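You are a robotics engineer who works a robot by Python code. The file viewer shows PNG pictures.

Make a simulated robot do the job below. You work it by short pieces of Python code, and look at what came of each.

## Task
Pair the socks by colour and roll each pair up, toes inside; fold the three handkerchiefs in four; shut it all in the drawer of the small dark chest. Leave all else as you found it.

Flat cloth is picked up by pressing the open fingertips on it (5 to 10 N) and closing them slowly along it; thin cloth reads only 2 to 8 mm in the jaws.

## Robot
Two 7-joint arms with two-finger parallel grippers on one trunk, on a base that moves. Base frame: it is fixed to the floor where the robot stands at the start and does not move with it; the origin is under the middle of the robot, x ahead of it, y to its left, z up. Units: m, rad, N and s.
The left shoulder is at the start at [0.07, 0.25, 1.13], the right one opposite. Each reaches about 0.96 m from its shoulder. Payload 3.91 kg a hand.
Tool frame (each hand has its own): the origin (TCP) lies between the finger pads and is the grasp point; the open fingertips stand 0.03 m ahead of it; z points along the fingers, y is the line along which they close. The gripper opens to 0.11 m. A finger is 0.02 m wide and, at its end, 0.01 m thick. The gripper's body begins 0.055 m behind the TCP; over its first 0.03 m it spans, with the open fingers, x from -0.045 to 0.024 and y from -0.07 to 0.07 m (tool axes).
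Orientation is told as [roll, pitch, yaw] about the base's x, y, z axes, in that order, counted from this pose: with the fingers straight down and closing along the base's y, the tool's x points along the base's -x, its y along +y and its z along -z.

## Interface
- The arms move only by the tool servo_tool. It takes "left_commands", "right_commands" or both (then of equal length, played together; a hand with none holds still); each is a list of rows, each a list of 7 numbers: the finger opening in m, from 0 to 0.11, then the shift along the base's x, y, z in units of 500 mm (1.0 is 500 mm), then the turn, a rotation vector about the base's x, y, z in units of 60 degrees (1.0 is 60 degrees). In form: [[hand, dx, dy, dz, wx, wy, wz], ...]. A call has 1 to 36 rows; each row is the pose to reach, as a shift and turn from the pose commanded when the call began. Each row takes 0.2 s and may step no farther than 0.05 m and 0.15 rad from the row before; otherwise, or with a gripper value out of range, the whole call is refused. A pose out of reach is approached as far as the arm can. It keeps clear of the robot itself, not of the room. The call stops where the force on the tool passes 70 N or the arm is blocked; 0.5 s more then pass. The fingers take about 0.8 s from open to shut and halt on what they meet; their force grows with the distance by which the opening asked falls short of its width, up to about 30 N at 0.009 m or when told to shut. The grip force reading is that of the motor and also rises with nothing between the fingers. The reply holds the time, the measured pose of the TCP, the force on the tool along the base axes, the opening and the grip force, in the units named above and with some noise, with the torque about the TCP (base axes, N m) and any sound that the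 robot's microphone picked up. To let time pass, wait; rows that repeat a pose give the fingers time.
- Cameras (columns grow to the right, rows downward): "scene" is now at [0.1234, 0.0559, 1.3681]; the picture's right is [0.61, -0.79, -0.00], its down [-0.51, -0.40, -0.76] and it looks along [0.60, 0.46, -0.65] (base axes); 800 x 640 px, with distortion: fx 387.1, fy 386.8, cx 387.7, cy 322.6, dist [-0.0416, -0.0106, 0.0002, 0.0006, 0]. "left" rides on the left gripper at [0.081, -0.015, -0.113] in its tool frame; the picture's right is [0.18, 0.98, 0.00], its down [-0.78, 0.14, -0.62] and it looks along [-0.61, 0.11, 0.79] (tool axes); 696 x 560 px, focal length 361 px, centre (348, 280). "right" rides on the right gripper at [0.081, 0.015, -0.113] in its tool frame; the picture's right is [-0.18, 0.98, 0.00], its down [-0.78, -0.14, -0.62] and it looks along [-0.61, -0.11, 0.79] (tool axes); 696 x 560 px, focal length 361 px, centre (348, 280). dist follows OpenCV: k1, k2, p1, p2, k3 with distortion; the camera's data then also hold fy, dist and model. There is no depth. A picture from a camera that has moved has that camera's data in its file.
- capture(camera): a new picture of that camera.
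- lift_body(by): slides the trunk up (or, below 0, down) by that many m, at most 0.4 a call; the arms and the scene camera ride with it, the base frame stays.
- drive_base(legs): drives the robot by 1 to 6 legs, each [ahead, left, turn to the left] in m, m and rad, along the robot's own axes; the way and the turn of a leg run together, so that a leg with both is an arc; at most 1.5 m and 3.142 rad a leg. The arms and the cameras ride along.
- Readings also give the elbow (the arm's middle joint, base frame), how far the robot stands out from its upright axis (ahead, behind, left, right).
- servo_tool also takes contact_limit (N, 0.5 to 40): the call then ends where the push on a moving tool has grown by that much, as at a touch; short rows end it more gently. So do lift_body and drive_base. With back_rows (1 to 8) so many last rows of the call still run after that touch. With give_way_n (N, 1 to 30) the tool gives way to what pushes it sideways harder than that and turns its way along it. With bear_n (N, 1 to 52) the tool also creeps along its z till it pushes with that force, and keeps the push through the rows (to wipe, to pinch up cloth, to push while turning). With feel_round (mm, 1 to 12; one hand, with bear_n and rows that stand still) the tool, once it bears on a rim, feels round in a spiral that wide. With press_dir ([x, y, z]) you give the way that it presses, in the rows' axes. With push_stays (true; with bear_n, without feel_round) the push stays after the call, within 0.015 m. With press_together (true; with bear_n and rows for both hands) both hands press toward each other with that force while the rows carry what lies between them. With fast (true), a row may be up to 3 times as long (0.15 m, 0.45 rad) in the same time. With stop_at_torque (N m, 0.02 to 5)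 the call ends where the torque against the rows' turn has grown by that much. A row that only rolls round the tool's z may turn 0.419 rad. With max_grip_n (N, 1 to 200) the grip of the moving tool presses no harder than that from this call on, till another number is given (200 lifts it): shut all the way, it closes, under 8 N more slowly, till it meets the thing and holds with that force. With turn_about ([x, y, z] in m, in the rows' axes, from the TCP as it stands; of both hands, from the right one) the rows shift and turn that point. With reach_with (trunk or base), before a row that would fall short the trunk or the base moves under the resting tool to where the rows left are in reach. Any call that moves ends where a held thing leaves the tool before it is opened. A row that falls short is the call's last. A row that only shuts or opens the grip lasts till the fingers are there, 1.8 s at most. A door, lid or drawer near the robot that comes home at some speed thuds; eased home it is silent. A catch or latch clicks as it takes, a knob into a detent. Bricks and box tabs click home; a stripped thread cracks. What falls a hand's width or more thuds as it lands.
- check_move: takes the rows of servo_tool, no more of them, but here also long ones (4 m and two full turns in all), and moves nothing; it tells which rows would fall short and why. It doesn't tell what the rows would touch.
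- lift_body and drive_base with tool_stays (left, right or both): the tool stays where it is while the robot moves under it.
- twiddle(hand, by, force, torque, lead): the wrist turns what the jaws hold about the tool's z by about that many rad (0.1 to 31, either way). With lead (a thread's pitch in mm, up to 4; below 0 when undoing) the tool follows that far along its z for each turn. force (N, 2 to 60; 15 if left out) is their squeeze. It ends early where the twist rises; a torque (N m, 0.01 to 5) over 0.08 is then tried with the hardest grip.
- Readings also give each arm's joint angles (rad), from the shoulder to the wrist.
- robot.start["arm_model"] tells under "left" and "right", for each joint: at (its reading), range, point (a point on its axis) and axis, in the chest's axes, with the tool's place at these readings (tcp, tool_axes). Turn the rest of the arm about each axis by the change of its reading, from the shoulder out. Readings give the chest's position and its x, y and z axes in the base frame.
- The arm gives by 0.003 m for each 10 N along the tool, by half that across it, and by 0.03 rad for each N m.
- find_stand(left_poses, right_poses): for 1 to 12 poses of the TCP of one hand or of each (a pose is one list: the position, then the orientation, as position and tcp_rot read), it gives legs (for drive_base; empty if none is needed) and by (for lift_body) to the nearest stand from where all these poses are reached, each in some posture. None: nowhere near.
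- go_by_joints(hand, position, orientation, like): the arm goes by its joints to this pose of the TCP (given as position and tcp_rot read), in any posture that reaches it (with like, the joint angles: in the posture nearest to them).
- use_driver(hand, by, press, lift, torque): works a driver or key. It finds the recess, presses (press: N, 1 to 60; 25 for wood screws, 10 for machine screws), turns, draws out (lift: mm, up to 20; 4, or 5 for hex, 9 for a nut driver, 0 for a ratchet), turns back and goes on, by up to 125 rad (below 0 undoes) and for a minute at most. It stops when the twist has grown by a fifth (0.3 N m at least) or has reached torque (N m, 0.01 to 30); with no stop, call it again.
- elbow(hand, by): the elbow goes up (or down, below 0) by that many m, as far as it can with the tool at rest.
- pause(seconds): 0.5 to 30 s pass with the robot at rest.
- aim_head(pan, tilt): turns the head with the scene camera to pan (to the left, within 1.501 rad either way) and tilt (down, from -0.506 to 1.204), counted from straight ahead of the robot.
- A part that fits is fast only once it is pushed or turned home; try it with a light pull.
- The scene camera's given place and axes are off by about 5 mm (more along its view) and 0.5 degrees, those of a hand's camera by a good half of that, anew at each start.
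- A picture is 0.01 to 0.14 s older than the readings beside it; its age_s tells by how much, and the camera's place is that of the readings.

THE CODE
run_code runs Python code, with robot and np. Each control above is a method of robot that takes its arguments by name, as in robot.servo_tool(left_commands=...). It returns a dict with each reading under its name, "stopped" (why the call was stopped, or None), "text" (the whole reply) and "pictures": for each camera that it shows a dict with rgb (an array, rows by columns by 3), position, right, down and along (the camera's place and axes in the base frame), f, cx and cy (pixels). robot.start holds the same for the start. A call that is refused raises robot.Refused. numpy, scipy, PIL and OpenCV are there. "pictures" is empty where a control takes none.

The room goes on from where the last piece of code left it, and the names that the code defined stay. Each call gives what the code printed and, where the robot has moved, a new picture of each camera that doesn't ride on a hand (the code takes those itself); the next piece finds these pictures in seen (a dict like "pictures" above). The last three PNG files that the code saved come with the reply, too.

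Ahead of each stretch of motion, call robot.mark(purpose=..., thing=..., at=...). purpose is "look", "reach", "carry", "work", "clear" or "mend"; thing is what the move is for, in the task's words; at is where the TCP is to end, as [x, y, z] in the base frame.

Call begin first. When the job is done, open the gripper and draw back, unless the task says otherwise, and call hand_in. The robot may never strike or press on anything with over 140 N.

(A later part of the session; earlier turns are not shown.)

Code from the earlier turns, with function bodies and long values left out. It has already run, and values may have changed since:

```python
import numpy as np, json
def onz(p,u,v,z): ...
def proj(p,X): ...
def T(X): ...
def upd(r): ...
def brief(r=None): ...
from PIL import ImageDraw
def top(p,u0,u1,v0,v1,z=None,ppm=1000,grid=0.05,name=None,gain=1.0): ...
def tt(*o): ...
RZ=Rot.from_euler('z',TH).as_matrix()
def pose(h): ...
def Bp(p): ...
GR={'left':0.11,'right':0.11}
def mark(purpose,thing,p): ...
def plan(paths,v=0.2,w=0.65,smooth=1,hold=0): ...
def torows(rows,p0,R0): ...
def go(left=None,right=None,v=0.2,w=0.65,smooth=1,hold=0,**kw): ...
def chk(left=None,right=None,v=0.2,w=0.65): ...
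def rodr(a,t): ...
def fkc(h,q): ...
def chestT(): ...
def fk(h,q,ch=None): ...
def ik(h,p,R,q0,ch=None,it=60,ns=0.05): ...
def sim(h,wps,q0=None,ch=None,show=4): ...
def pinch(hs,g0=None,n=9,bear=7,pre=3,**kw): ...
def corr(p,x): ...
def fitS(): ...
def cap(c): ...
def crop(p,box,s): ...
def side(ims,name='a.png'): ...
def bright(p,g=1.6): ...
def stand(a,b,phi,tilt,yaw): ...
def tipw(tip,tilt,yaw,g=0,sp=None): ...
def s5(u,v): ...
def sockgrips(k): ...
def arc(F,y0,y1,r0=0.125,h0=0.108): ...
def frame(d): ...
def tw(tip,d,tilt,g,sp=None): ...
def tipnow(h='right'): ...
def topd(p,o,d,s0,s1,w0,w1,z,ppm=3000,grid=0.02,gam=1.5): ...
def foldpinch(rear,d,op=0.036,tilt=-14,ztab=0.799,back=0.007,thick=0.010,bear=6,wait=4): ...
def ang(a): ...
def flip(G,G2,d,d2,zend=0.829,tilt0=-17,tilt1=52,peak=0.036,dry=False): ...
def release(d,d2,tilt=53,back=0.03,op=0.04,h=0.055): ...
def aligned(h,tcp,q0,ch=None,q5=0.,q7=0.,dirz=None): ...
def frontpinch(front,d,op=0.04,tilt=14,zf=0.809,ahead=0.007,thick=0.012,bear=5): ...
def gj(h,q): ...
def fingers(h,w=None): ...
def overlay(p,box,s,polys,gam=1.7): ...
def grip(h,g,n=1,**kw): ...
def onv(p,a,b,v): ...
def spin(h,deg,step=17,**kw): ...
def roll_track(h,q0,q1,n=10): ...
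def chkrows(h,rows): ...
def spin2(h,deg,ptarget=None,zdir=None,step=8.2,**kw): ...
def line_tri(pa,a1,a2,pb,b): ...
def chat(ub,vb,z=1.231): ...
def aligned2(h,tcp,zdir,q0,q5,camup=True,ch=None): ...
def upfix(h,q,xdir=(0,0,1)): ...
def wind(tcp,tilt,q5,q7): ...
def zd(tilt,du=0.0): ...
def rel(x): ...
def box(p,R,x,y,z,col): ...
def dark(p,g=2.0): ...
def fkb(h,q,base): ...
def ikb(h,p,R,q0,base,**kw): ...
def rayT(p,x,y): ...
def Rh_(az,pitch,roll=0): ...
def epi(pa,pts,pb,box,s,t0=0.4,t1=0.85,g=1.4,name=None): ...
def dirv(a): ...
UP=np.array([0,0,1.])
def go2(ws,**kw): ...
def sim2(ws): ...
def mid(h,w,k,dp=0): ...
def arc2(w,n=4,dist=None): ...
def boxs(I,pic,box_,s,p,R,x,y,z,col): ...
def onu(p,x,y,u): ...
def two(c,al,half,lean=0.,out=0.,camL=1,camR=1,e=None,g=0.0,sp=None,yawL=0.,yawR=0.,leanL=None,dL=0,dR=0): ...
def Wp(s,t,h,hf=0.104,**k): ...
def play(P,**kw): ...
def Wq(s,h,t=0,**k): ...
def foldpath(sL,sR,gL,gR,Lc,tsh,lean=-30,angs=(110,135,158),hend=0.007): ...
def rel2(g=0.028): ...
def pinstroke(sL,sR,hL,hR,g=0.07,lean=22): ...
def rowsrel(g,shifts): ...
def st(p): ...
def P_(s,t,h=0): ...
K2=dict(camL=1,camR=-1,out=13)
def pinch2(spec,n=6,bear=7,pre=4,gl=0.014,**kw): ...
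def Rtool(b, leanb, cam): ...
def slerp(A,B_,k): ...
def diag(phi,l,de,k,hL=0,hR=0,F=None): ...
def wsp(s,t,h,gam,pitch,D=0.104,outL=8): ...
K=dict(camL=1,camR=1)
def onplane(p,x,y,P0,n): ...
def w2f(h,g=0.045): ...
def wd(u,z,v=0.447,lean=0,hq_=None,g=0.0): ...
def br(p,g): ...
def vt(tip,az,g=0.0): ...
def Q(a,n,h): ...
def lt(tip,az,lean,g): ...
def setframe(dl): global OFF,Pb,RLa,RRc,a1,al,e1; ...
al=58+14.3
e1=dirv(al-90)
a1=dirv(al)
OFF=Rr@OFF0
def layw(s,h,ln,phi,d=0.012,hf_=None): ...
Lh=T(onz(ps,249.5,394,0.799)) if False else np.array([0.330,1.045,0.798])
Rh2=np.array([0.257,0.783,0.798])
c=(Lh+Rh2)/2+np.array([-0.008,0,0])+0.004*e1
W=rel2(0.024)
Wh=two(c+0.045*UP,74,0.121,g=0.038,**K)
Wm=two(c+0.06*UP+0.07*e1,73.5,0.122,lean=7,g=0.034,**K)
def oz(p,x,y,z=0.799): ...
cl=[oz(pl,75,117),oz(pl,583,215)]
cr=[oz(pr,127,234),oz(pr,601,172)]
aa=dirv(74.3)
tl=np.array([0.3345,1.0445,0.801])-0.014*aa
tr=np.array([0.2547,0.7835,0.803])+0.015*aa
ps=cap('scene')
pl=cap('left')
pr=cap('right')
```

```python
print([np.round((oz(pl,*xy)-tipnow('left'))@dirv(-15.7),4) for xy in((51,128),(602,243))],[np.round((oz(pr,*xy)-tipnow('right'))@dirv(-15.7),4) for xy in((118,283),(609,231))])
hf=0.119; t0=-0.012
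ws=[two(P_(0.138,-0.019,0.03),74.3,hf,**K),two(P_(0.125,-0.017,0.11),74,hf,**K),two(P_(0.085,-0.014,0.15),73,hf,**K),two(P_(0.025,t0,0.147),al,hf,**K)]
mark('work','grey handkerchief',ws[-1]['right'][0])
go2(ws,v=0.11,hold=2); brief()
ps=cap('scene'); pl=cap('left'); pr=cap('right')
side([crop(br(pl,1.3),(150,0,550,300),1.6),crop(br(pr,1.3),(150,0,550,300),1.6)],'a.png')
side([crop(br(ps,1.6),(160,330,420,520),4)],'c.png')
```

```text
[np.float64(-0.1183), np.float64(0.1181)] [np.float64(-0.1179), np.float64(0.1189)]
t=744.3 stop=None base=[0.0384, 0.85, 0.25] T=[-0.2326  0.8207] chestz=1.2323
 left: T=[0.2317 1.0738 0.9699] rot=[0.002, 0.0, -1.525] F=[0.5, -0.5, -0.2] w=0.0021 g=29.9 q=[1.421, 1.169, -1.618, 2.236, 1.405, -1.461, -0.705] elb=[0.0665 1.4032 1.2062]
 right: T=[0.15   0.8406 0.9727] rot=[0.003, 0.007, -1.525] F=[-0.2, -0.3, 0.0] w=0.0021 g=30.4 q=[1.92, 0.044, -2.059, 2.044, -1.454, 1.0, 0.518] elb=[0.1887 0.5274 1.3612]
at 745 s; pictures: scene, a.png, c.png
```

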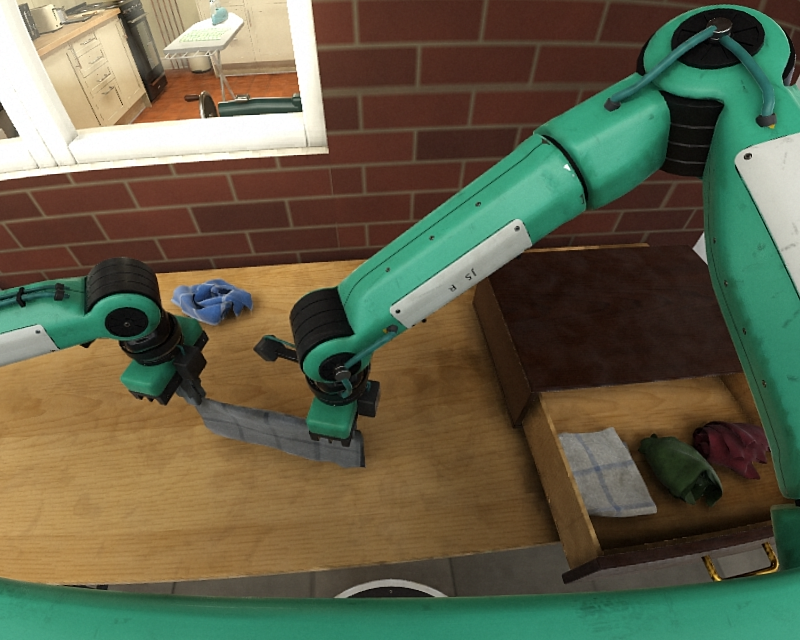

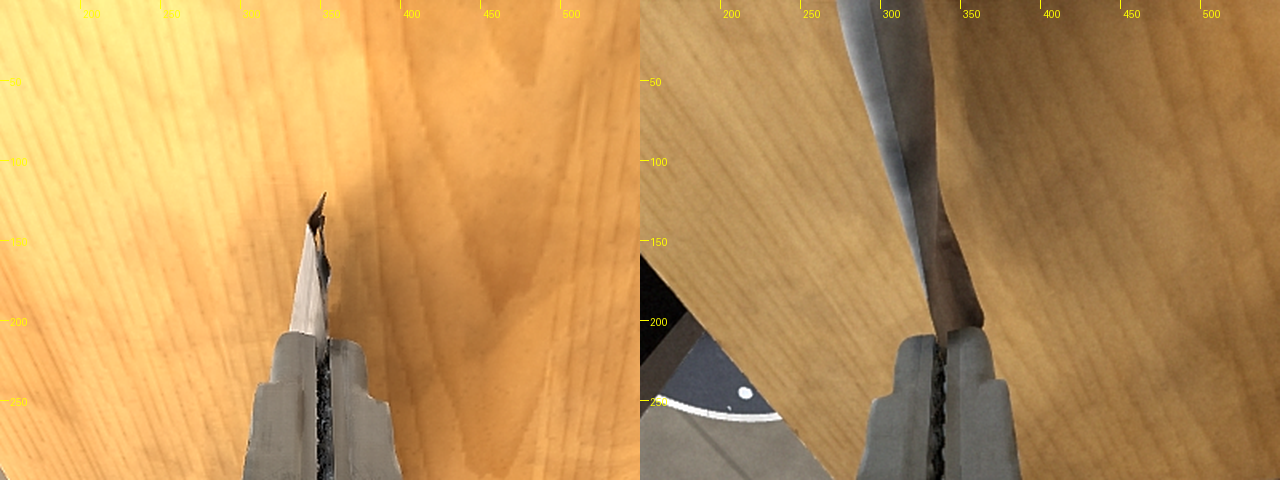

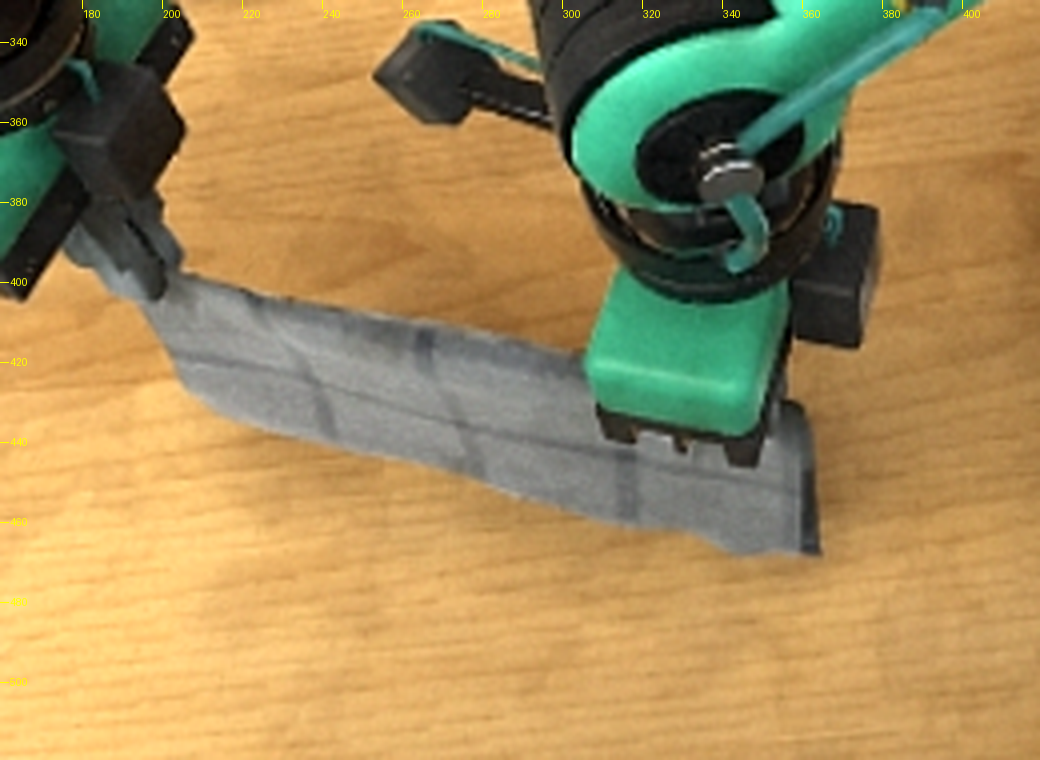

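```python
def ov(p,box,s,lines,g=1.4):
    im=crop(br(p,g),box,s); d=ImageDraw.Draw(im,'RGBA')
    for pts,col in lines:
        px=proj(p,np.array([Bp(x) for x in pts])); d.line([((x+.5-box[0])*s,(y+.5-box[1])*s) for x,y in px],fill=col,width=1)
    return im
def hangov(h,p,L,box,s):
    tp=tipnow(h); sg=1 if h=='right' else -1
    ln=[([tp-sg*0.015*a1+ds*e1-L*UP,tp+sg*0.1*a1+ds*e1-L*UP],col) for ds,col in((0,(255,0,0,255)),(0.01,(0,255,0,255)),(-0.01,(0,0,255,255)))]
    ln.append(([tp-sg*0.015*a1,tp-sg*0.015*a1-L*UP],(255,255,0,255)))
    return ov(p,box,s,ln)
side([hangov('left',pl,0.118,(280,80,420,260),4),hangov('right',pr,0.118,(260,0,440,260),3)],'a.png')
```

```text
at 745 s; pictures: a.png
```

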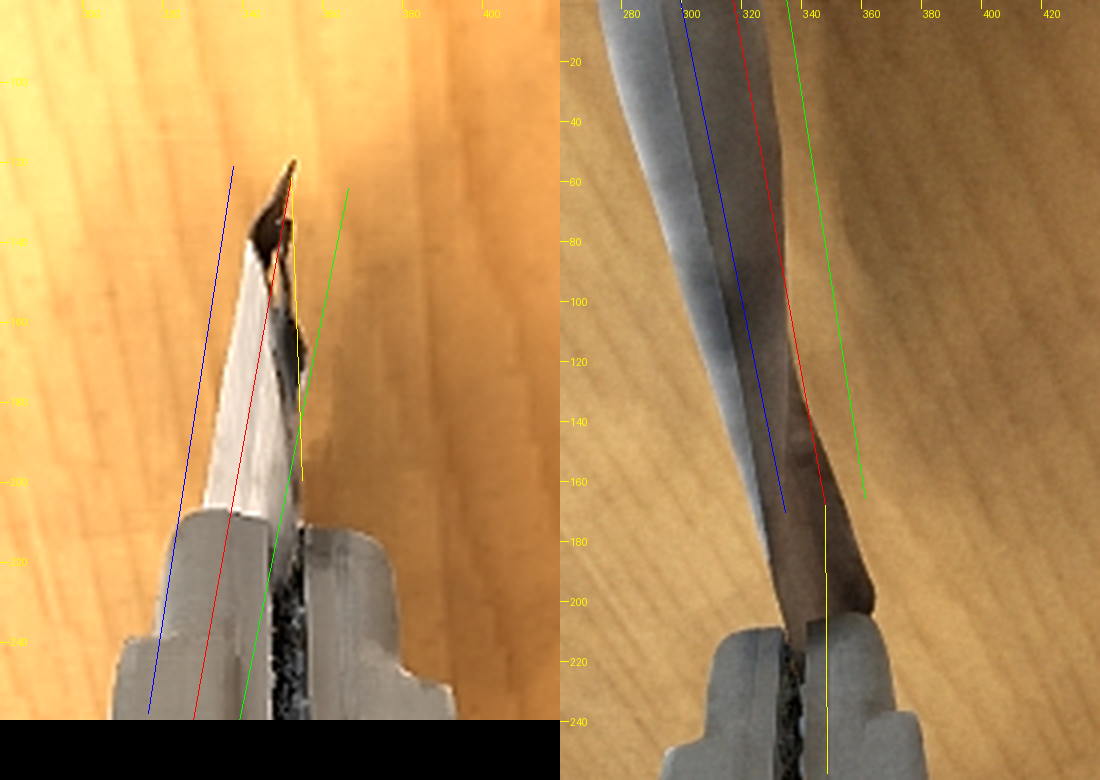

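```python
t0=-0.008
F1=[(0.025,0.128,0),(0.058,0.112,3),(0.088,0.086,7),(0.118,0.056,12),(0.147,0.03,17),(0.171,0.016,20),(0.187,0.011,20)]
ws=[two(P_(s,t0,h),al,hf,lean=l,**K) for s,h,l in F1]
mark('work','grey handkerchief',ws[-1]['right'][0])
go2(ws,v=0.12,hold=1); brief()
ps=cap('scene'); pl=cap('left'); pr=cap('right')
side([crop(br(pl,1.3),(0,0,696,400),1),crop(br(pr,1.3),(0,0,696,400),1)],'a.png')
side([crop(br(ps,1.6),(200,330,420,480),5)],'c.png')
```

```text
t=748.8 stop=None base=[0.0384, 0.85, 0.25] T=[-0.2326  0.8207] chestz=1.2324
 left: T=[0.3967 1.025  0.835 ] rot=[-0.349, 0.002, -1.531] F=[0.9, 0.2, -0.1] w=0.0018 g=29.9 q=[1.283, 0.627, -1.672, 1.314, 1.569, -1.56, -1.087] elb=[0.2013 1.2482 1.1361]
 right: T=[0.3158 0.7934 0.837 ] rot=[-0.344, -0.004, -1.529] F=[0.5, -0.7, -0.2] w=0.0021 g=30.2 q=[1.491, 0.127, -2.046, 1.309, -1.155, 1.168, -0.328] elb=[0.2037 0.4928 1.192 ]
at 749 s; pictures: scene, a.png, c.png
```

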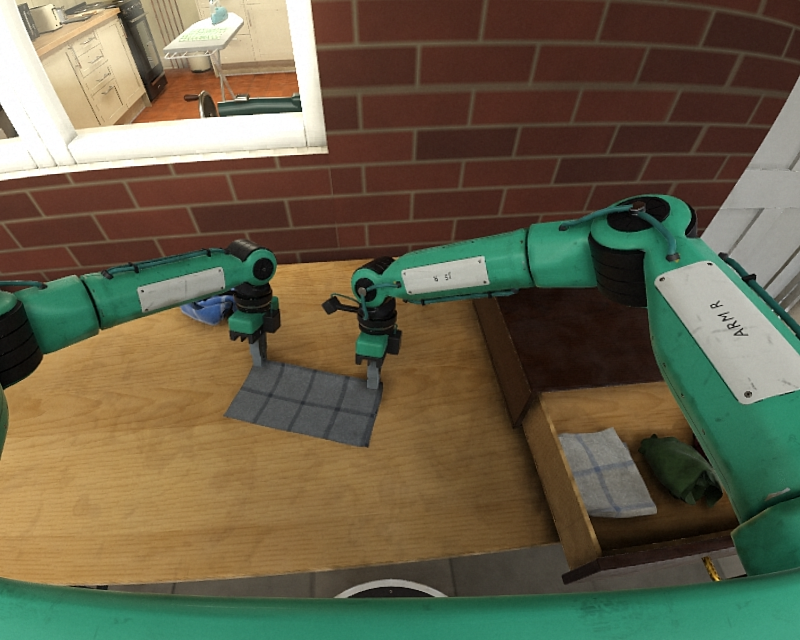

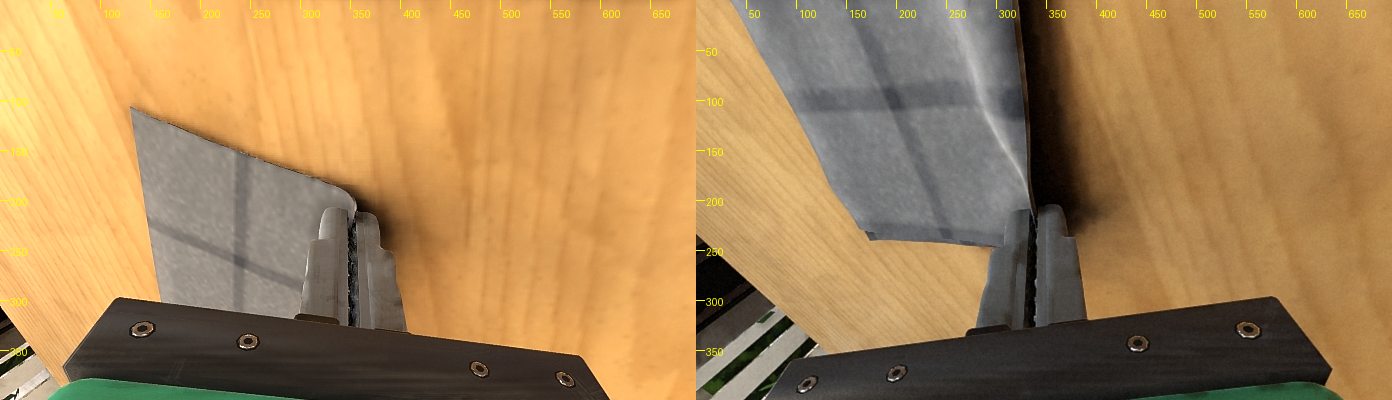

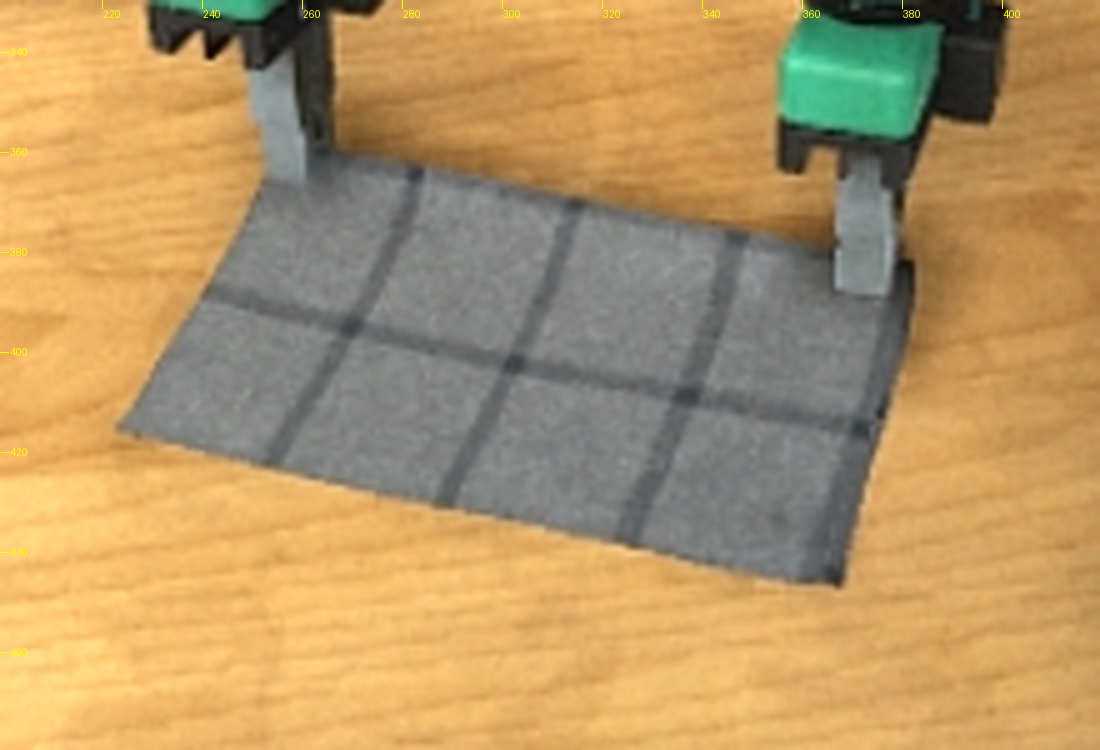

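```python
W=rel2(0.024)
Wh=two(P_(0.137,t0,0.06),al+90,0.055,g=0.045,dL=0.07*a1,dR=-0.07*a1,**K2)
sim2(W+[Wh])
mark('clear','grey handkerchief',W[-1]['right'][0])
go2(W,smooth=0)
mark('reach','grey handkerchief',Wh['right'][0])
go2([Wh],v=0.16,w=0.7,hold=1); brief()
ps=cap('scene'); pl=cap('left'); pr=cap('right')
side([crop(br(pl,1.3),(0,0,696,400),1),crop(br(pr,1.3),(0,0,696,400),1)],'a.png')
side([top(p_,0.16,0.44,0.72,1.12,ppm=1500,gain=1.4,z=0.80,grid=0.02) for p_ in (pl,pr)],'b.png')
```

```text
left
   [0.397 1.025 0.84 ] q [ 1.29  0.62 -1.67  1.31  1.57 -1.57 -1.09] err 0.000 0.00 elb [0.2  1.25 1.14]
   [0.397 1.025 0.851] q [ 1.3   0.63 -1.67  1.32  1.58 -1.58 -1.09] err 0.000 0.00 elb [0.2  1.25 1.14]
   [0.41  1.021 0.889] q [ 1.36  0.62 -1.65  1.31  1.61 -1.64 -1.09] err 0.000 0.00 elb [0.21 1.25 1.16]
   [0.266 1.016 0.885] q [ 1.14  1.02 -1.56  2.16  0.99 -1.28  1.  ] err 0.000 0.00 elb [0.1  1.37 1.14]
right
   [0.316 0.793 0.842] q [ 1.48  0.13 -2.01  1.3  -1.18  1.2  -0.32] err 0.000 0.00 elb [0.2  0.49 1.19]
   [0.316 0.793 0.853] q [ 1.48  0.14 -1.98  1.31 -1.2   1.23 -0.31] err 0.000 0.00 elb [0.2  0.49 1.19]
   [0.329 0.789 0.891] q [ 1.52  0.16 -1.93  1.32 -1.18  1.29 -0.31] err 0.000 0.00 elb [0.2  0.48 1.2 ]
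   [0.332 0.839 0.887] q [ 1.49  0.07 -1.89  1.3  -1.33  1.27  1.38] err 0.000 0.00 elb [0.21 0.52 1.19]
t=753.6 stop=None base=[0.0384, 0.85, 0.25] T=[-0.2326  0.8207] chestz=1.232
 left: T=[0.2663 1.0165 0.8856] rot=[0.0, -0.232, 0.047] F=[0.9, -0.4, -0.2] w=0.045 g=0.0 q=[1.203, 1.021, -1.625, 2.171, 0.991, -1.257, 1.035] elb=[0.1012 1.3704 1.15  ]
 right: T=[0.3312 0.8397 0.8868] rot=[0.0, -0.223, -3.098] F=[0.0, -0.4, 0.0] w=0.0435 g=0.1 q=[1.716, -0.042, -2.241, 1.318, -0.951, 1.021, 1.267] elb=[0.2093 0.5582 1.2769]
at 754 s; pictures: scene, a.png, b.png
```

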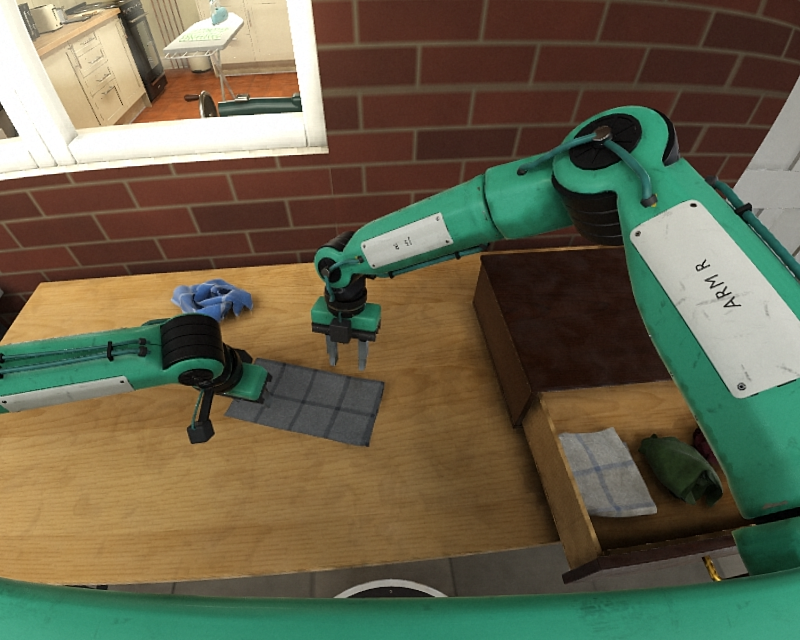

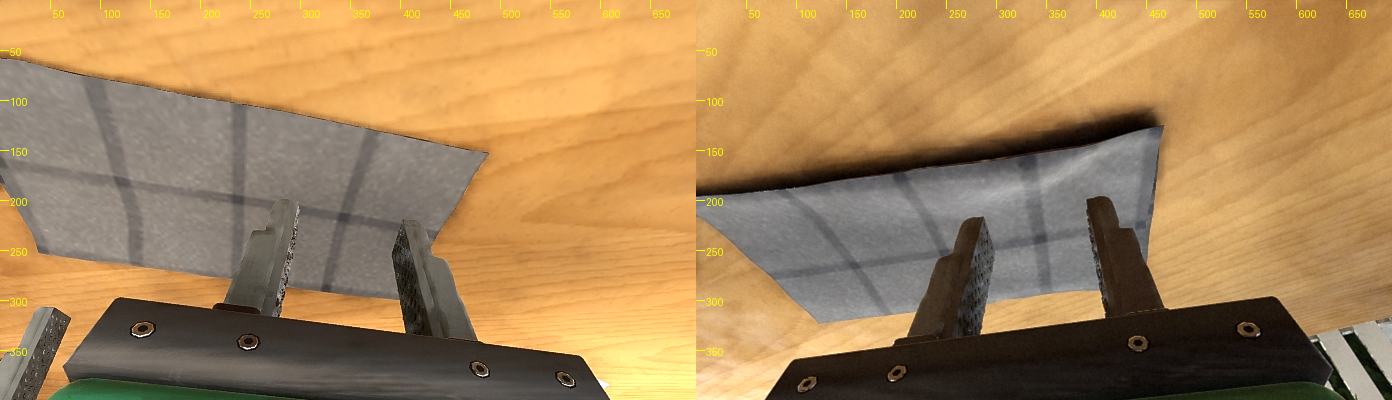

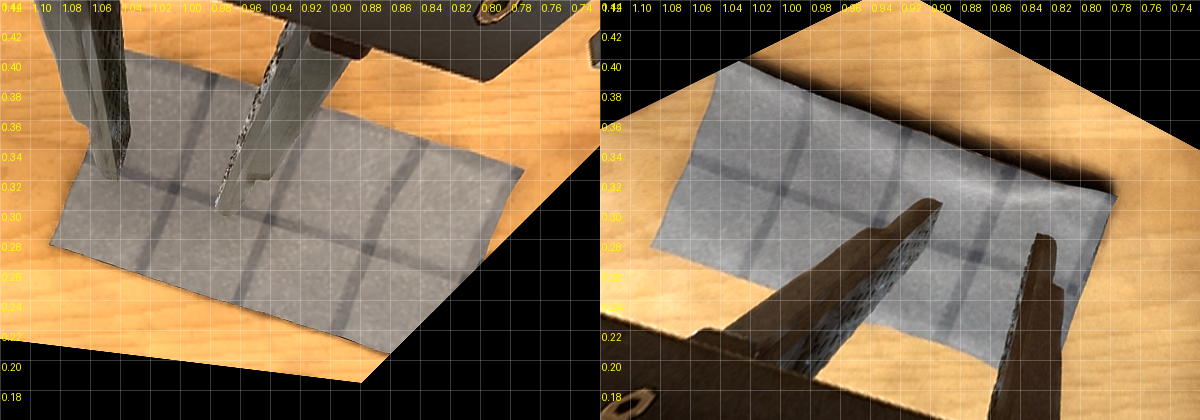

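```python
side([crop(br(pl,1.5),(190,80,290,140),5),crop(br(pr,1.5),(160,140,260,200),5)],'a.png')
side([crop(br(ps,1.7),(260,350,400,455),7)],'b.png')
print('crease R corner',tt((pl,38,252),(pr,467,126)))
print('crease stripe3',tt((pl,135,263),(pr,332,155)))
print('hem L', oz(pl,232,103,0.80), 'corner',oz(pl,489,153,0.80))
```

```text
crease R corner (array([0.3174, 0.7786, 0.8088]), [0.0035, 0.0035])
crease stripe3 (array([0.3347, 0.8446, 0.8081]), [0.0028, 0.0028])
hem L [0.2362 0.9592 0.8   ] corner [0.2772 1.0876 0.8   ]
at 754 s; pictures: a.png, b.png
```

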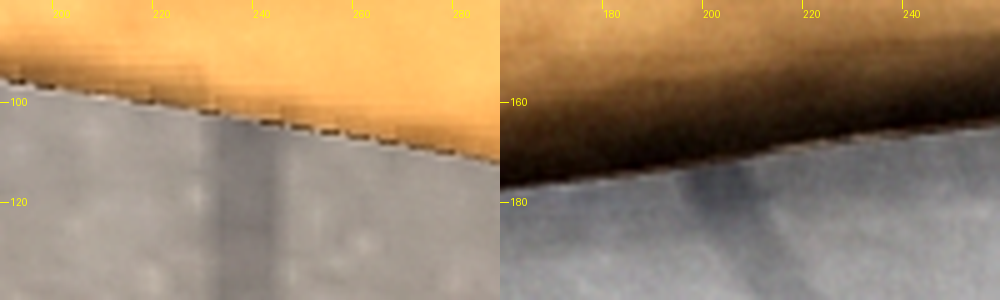

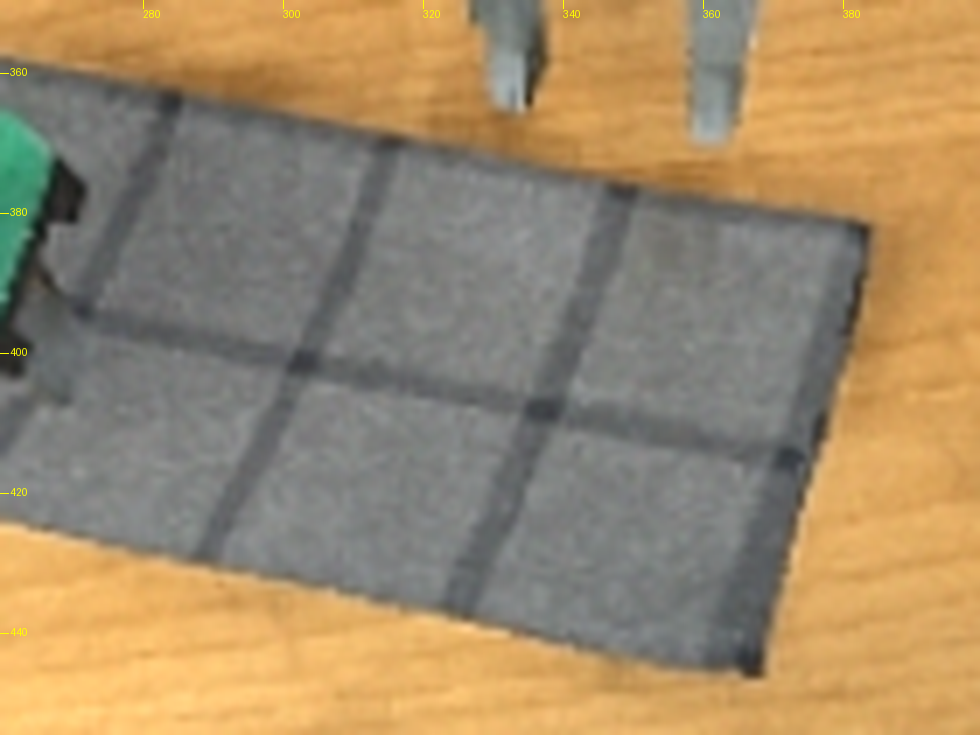

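```python
print(tt((ps,317,369.5),(pr,209,171.5)))
for z in (0.805,0.81,0.815): print(z,oz(pr,209,171.5,z))
HL=oz(pl,230.5,103,0.80); print(HL)
CR=oz(pr,209,171.5,0.81)
d=CR-(HL+OFF); print(np.linalg.norm(d[:2]),np.degrees(np.arctan2(d[1],d[0])))
# hem direction
h1=oz(pl,87,76,0.8); h2=oz(pl,372,128,0.8); d=h2-h1; print(np.degrees(np.arctan2(d[1],d[0])))
```

```text
(array([0.3568, 0.9066, 0.8086]), [0.0015, 0.0015])
0.805 [0.355  0.9073 0.805 ]
0.81 [0.357 0.904 0.81 ]
0.815 [0.359  0.9007 0.815 ]
[0.2361 0.9585 0.8   ]
0.13926531767312375 -20.59042635478731
72.98771721990235
at 754 s; pictures: none, as the robot has not moved
```

```python
def tw(h,tip,azq,g=0.0,out=13):
    R=two([0,0,0],azq,0.05,camL=1,camR=-1,out=out)[h][1]; return (np.array(tip,float)-0.03*R[:,2],R,g)
azq=163.; ee=dirv(azq-180)
tr=np.array([0.3566,0.9045,0.806])-0.007*ee; tl=np.array([0.2361,0.9585,0.822])+0.024*ee
mark('reach','grey handkerchief',tr+0.025*UP)
go(left=[tw('left',tl+0.012*UP+0.01*a1,azq,0.045),tw('left',tl,azq,0.045)],right=[tw('right',tr+0.022*UP,azq,0.045),tw('right',tr,azq,0.045)+(0.045,)],v=0.1,hold=1); brief()
ps=cap('scene'); pl=cap('left'); pr=cap('right')
side([crop(br(pl,1.3),(0,0,696,400),1),crop(br(pr,1.3),(0,0,696,400),1)],'a.png')
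```

```text
t=755.7 stop=None base=[0.0384, 0.85, 0.25] T=[-0.2326  0.8207] chestz=1.2313
 left: T=[0.2521 0.9525 0.8508] rot=[0.0, -0.227, 0.054] F=[0.3, -0.2, 0.1] w=0.045 g=0.1 q=[1.133, 0.843, -1.642, 2.129, 0.888, -1.307, 1.185] elb=[0.1405 1.3207 1.1112]
 right: T=[0.3571 0.9041 0.8349] rot=[0.002, -0.225, -3.087] F=[0.3, -0.7, 0.3] w=0.0435 g=0.1 q=[1.503, -0.195, -2.142, 0.977, -1.058, 1.14, 1.216] elb=[0.2057 0.62   1.1939]
at 756 s; pictures: scene, a.png
```

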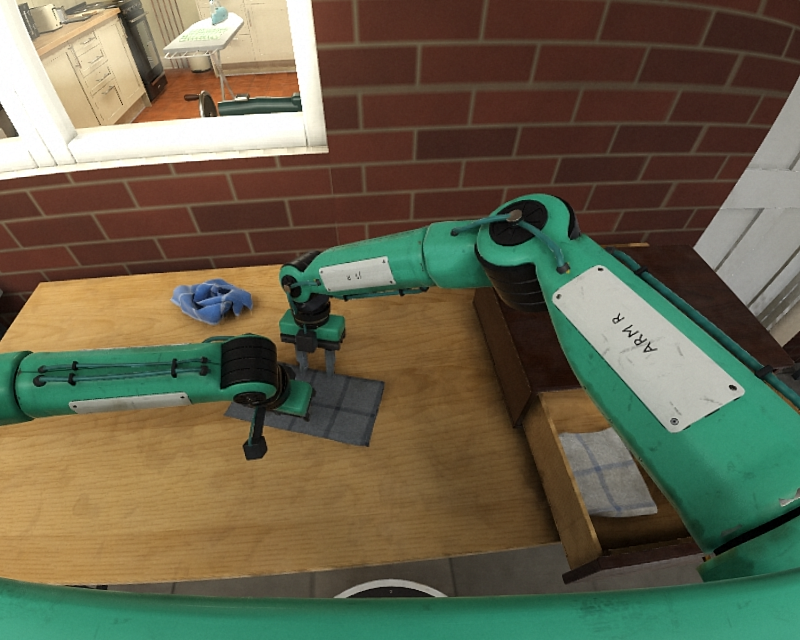

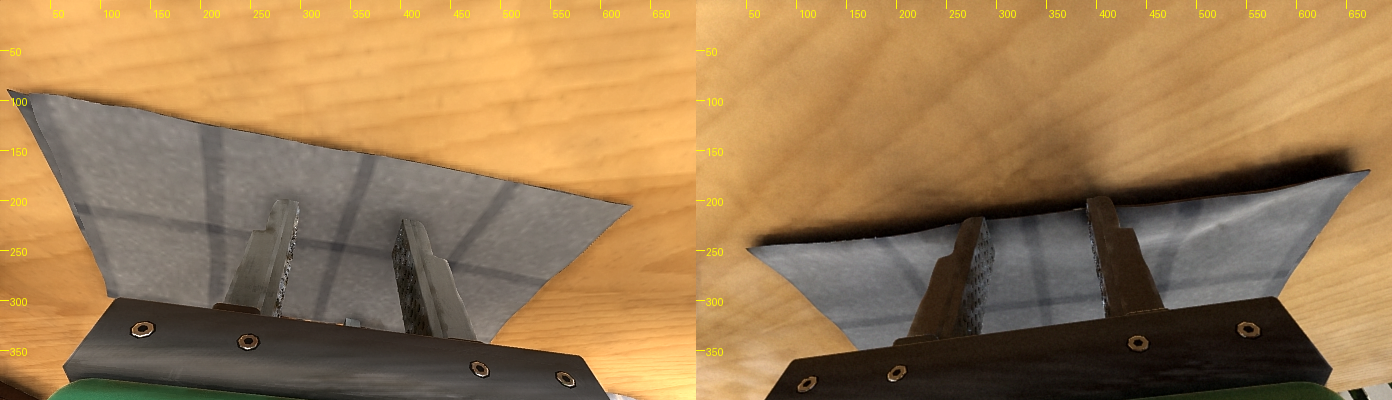

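```python
r=pinch2({'right':[0,0,0]},n=6,bear=9,pre=4,press_dir=[0,0,-1],max_grip_n=26); brief()
pl=cap('left'); pr=cap('right')
side([crop(br(pl,1.3),(0,0,696,400),1),crop(br(pr,1.3),(0,0,696,400),1)],'a.png')
```

```text
t=760.1 stop=None base=[0.0384, 0.85, 0.25] T=[-0.2326  0.8207] chestz=1.2312
 left: T=[0.2518 0.9527 0.8512] rot=[0.0, -0.227, 0.054] F=[0.5, -0.1, 0.1] w=0.045 g=0.0 q=[1.133, 0.843, -1.642, 2.129, 0.888, -1.306, 1.185] elb=[0.1396 1.3208 1.1111]
 right: T=[0.3575 0.9038 0.8285] rot=[-0.01, -0.229, -3.086] F=[0.8, -0.5, 9.3] w=0.0024 g=30.2 q=[1.485, -0.194, -2.14, 0.962, -1.059, 1.133, 1.203] elb=[0.2058 0.6201 1.1879]
at 760 s; pictures: scene, a.png
```

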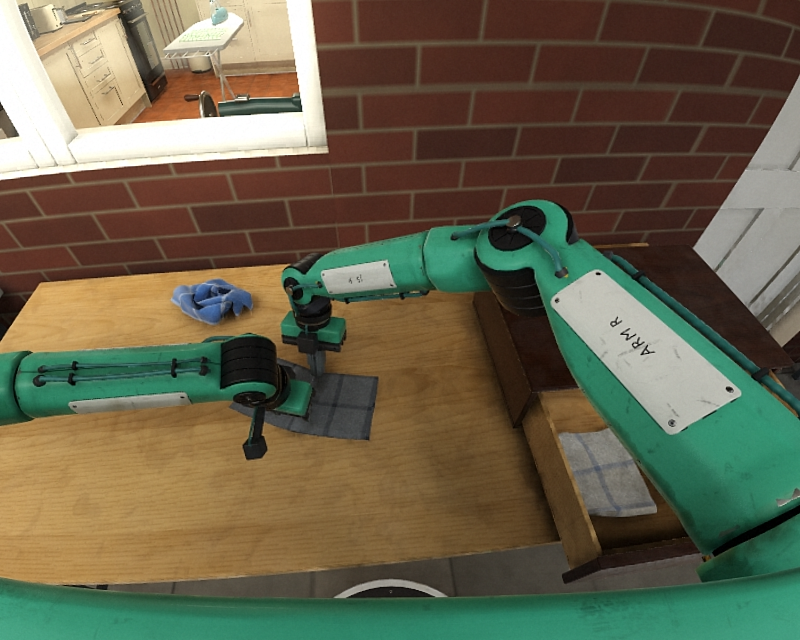

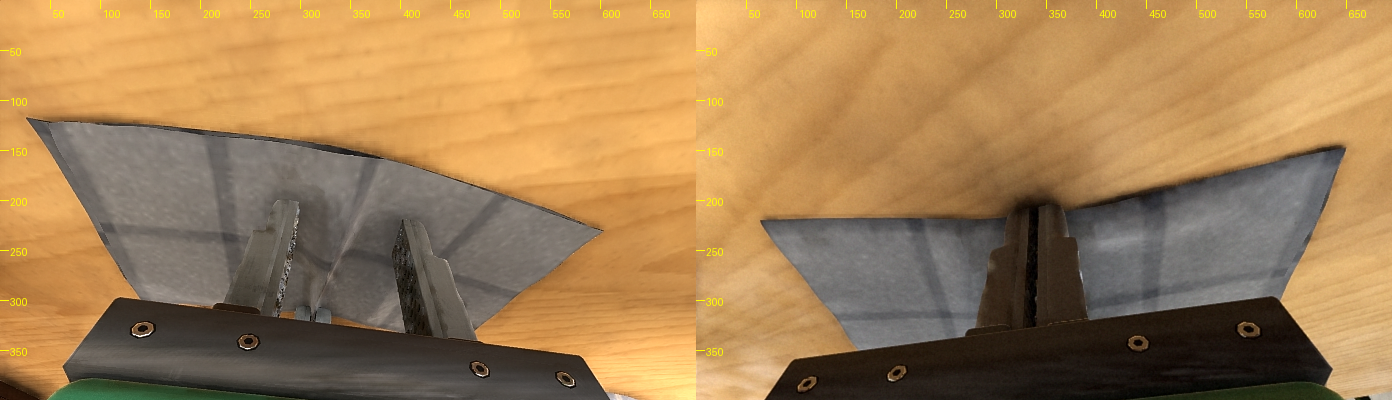

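```python
HL2=oz(pl,364,155,0.803); print(HL2, oz(pl,364,155,0.80))
tl=np.r_[HL2[:2],0.805]+0.023*ee
mark('reach','grey handkerchief',tl+0.025*UP)
go(left=[tw('left',tl,azq,0.045)],v=0.05,smooth=0)
r=pinch2({'left':[0,0,0]},n=6,bear=9,pre=4,press_dir=[0,0,-1],max_grip_n=26); brief()
pl=cap('left'); pr=cap('right')
side([crop(br(pl,1.3),(0,0,696,400),1),crop(br(pr,1.3),(0,0,696,400),1)],'a.png')
side([crop(br(pl,1.5),(250,110,450,260),5)],'b.png')
```

```text
[0.2338 0.9604 0.803 ] [0.2356 0.9602 0.8   ]
t=766.2 stop=None base=[0.0384, 0.85, 0.25] T=[-0.2326  0.8207] chestz=1.2326
 left: T=[0.2502 0.9545 0.8305] rot=[-0.004, -0.23, 0.051] F=[0.3, -0.8, 9.0] w=0.0021 g=30.0 q=[1.105, 0.84, -1.669, 2.1, 0.848, -1.26, 1.182] elb=[0.1375 1.3207 1.1049]
 right: T=[0.3574 0.9039 0.8285] rot=[-0.01, -0.229, -3.086] F=[0.9, 0.0, 8.4] w=0.0024 g=30.1 q=[1.482, -0.197, -2.142, 0.956, -1.061, 1.133, 1.201] elb=[0.2051 0.6215 1.1879]
at 766 s; pictures: scene, a.png, b.png
```

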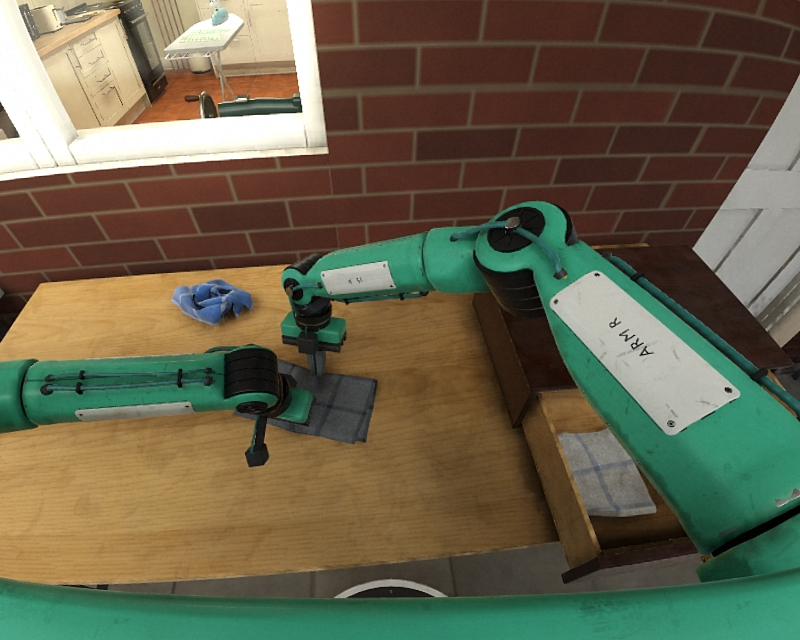

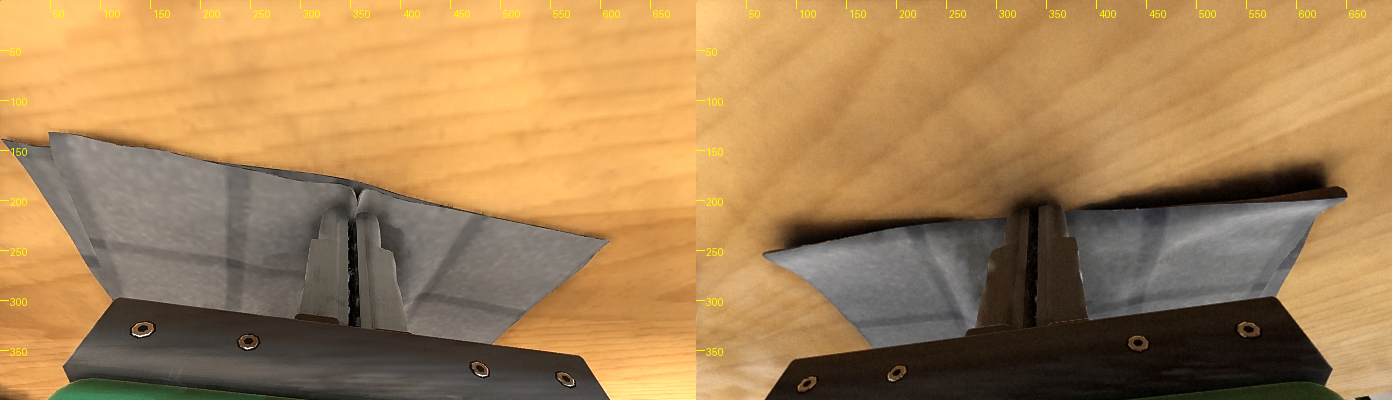

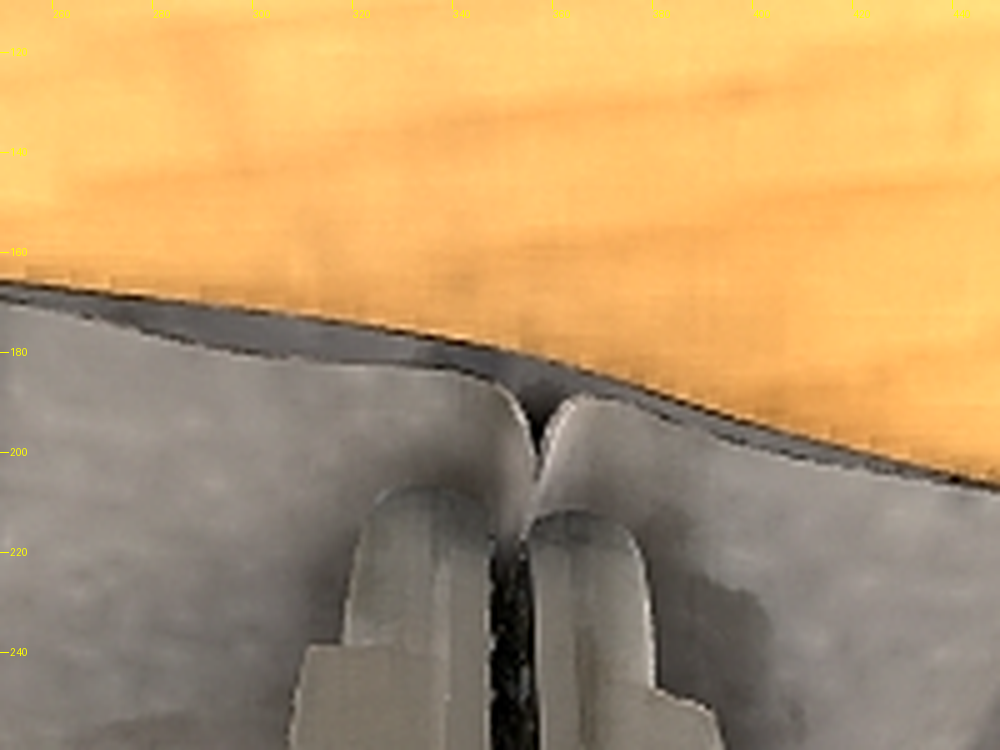

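```python
mark('mend','grey handkerchief',pose('left')[0])
gs=[0.0,0.008,0.016,0.023,0.03,0.037,0.043,0.045,0.045]
r=upd(robot.servo_tool(left_commands=[[g,0,0,0,0,0,0] for g in gs],bear_n=7,press_dir=[0,0,-1])); GR['left']=0.045; brief()
pl=cap('left'); pr=cap('right')
side([crop(br(pl,1.3),(0,0,696,400),1),crop(br(pr,1.3),(0,0,696,400),1)],'a.png')
side([crop(br(pl,1.5),(250,110,450,260),5)],'b.png')
```

```text
t=769.6 stop=None base=[0.0384, 0.85, 0.252] T=[-0.2326  0.8207] chestz=1.2326
 left: T=[0.2501 0.9546 0.8305] rot=[0.0, -0.229, 0.051] F=[0.7, 0.0, 7.6] w=0.0444 g=0.1 q=[1.103, 0.838, -1.667, 2.1, 0.848, -1.267, 1.182] elb=[0.1372 1.3198 1.104 ]
 right: T=[0.3574 0.9039 0.8285] rot=[-0.01, -0.229, -3.086] F=[1.2, 0.1, 8.6] w=0.0024 g=30.4 q=[1.482, -0.195, -2.142, 0.956, -1.061, 1.133, 1.201] elb=[0.2051 0.6215 1.1879]
at 770 s; pictures: scene, a.png, b.png
```

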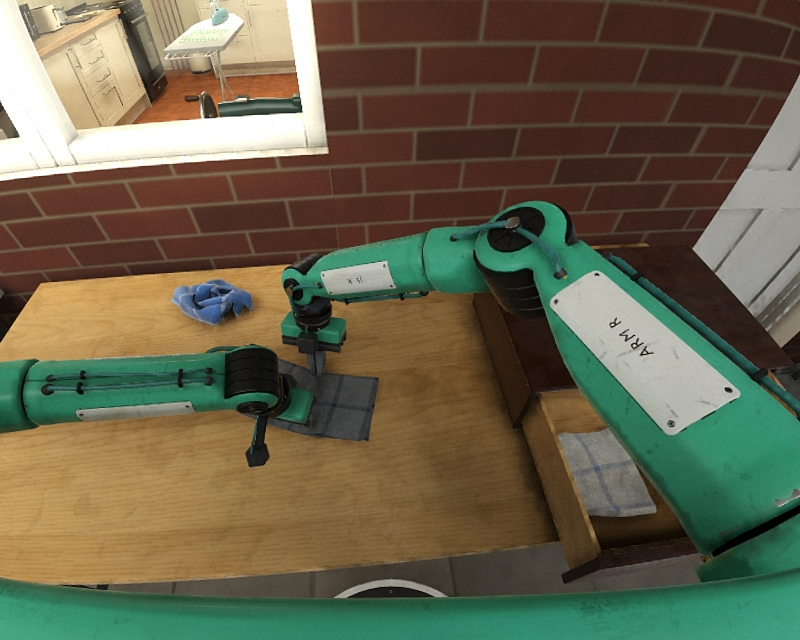

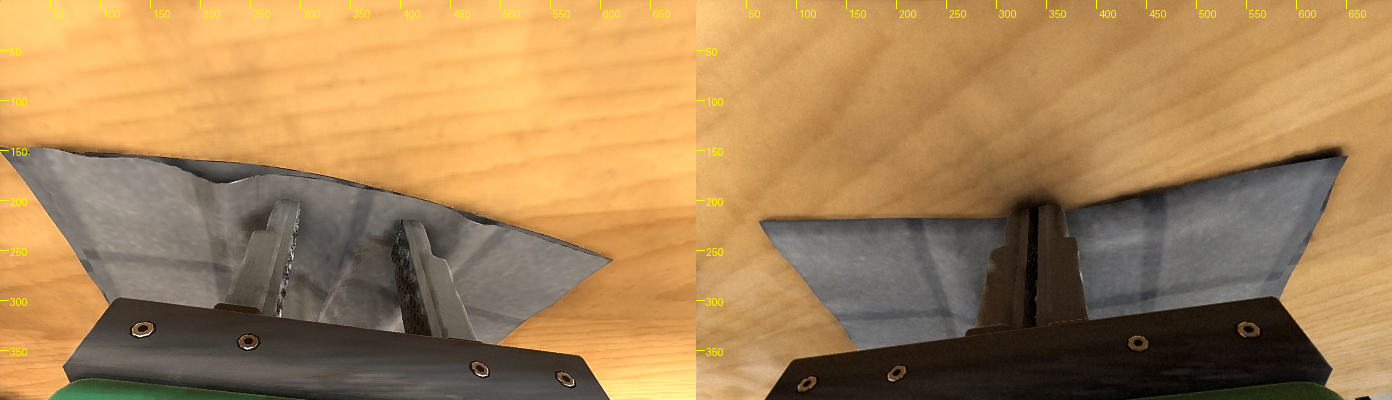

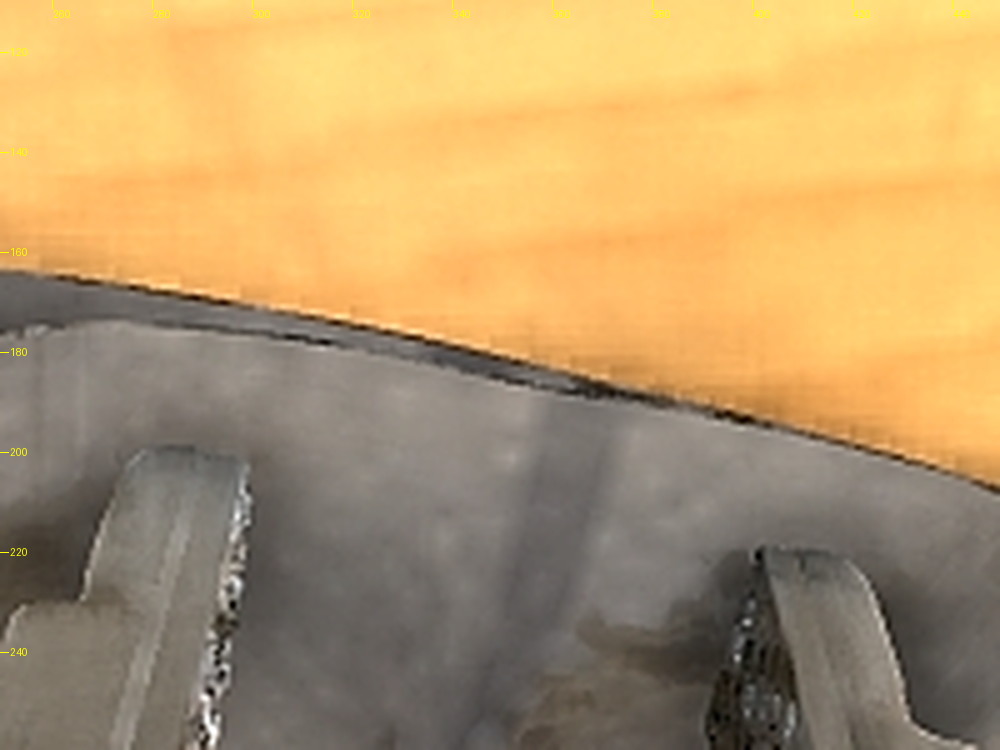

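```python
d=RZ@(0.0065*ee)/0.5
mark('mend','grey handkerchief',pose('left')[0]-0.01*ee+0.006*UP)
r=upd(robot.servo_tool(left_commands=[[0.045]+(d*k).tolist()+[0,0,0] for k in (0.33,0.67,1,1)],bear_n=5,press_dir=[0,0,-1]))
p,R=pose('left'); tp=tipnow('left')
go(left=[(p+0.008*UP,R,0.045),tw('left',tp+0.010*UP-0.014*ee,azq,0.045,out=16)],v=0.05,hold=1); brief()
pl=cap('left')
side([crop(br(pl,1.3),(0,0,696,400),1.5)],'a.png')
side([crop(br(pl,1.5),(250,110,450,260),5)],'b.png')
```

```text
t=772.0 stop=None base=[0.0384, 0.85, 0.25] T=[-0.2326  0.8207] chestz=1.2326
 left: T=[0.2412 0.9579 0.8379] rot=[-0.002, -0.274, 0.061] F=[0.4, -0.3, 0.2] w=0.045 g=0.0 q=[1.087, 0.864, -1.66, 2.155, 0.784, -1.276, 1.227] elb=[0.1293 1.328  1.1041]
 right: T=[0.3574 0.9039 0.8285] rot=[-0.008, -0.229, -3.086] F=[0.8, -0.4, 9.0] w=0.0024 g=30.1 q=[1.484, -0.195, -2.142, 0.958, -1.061, 1.133, 1.201] elb=[0.2054 0.6202 1.1881]
at 772 s; pictures: scene, a.png, b.png
```

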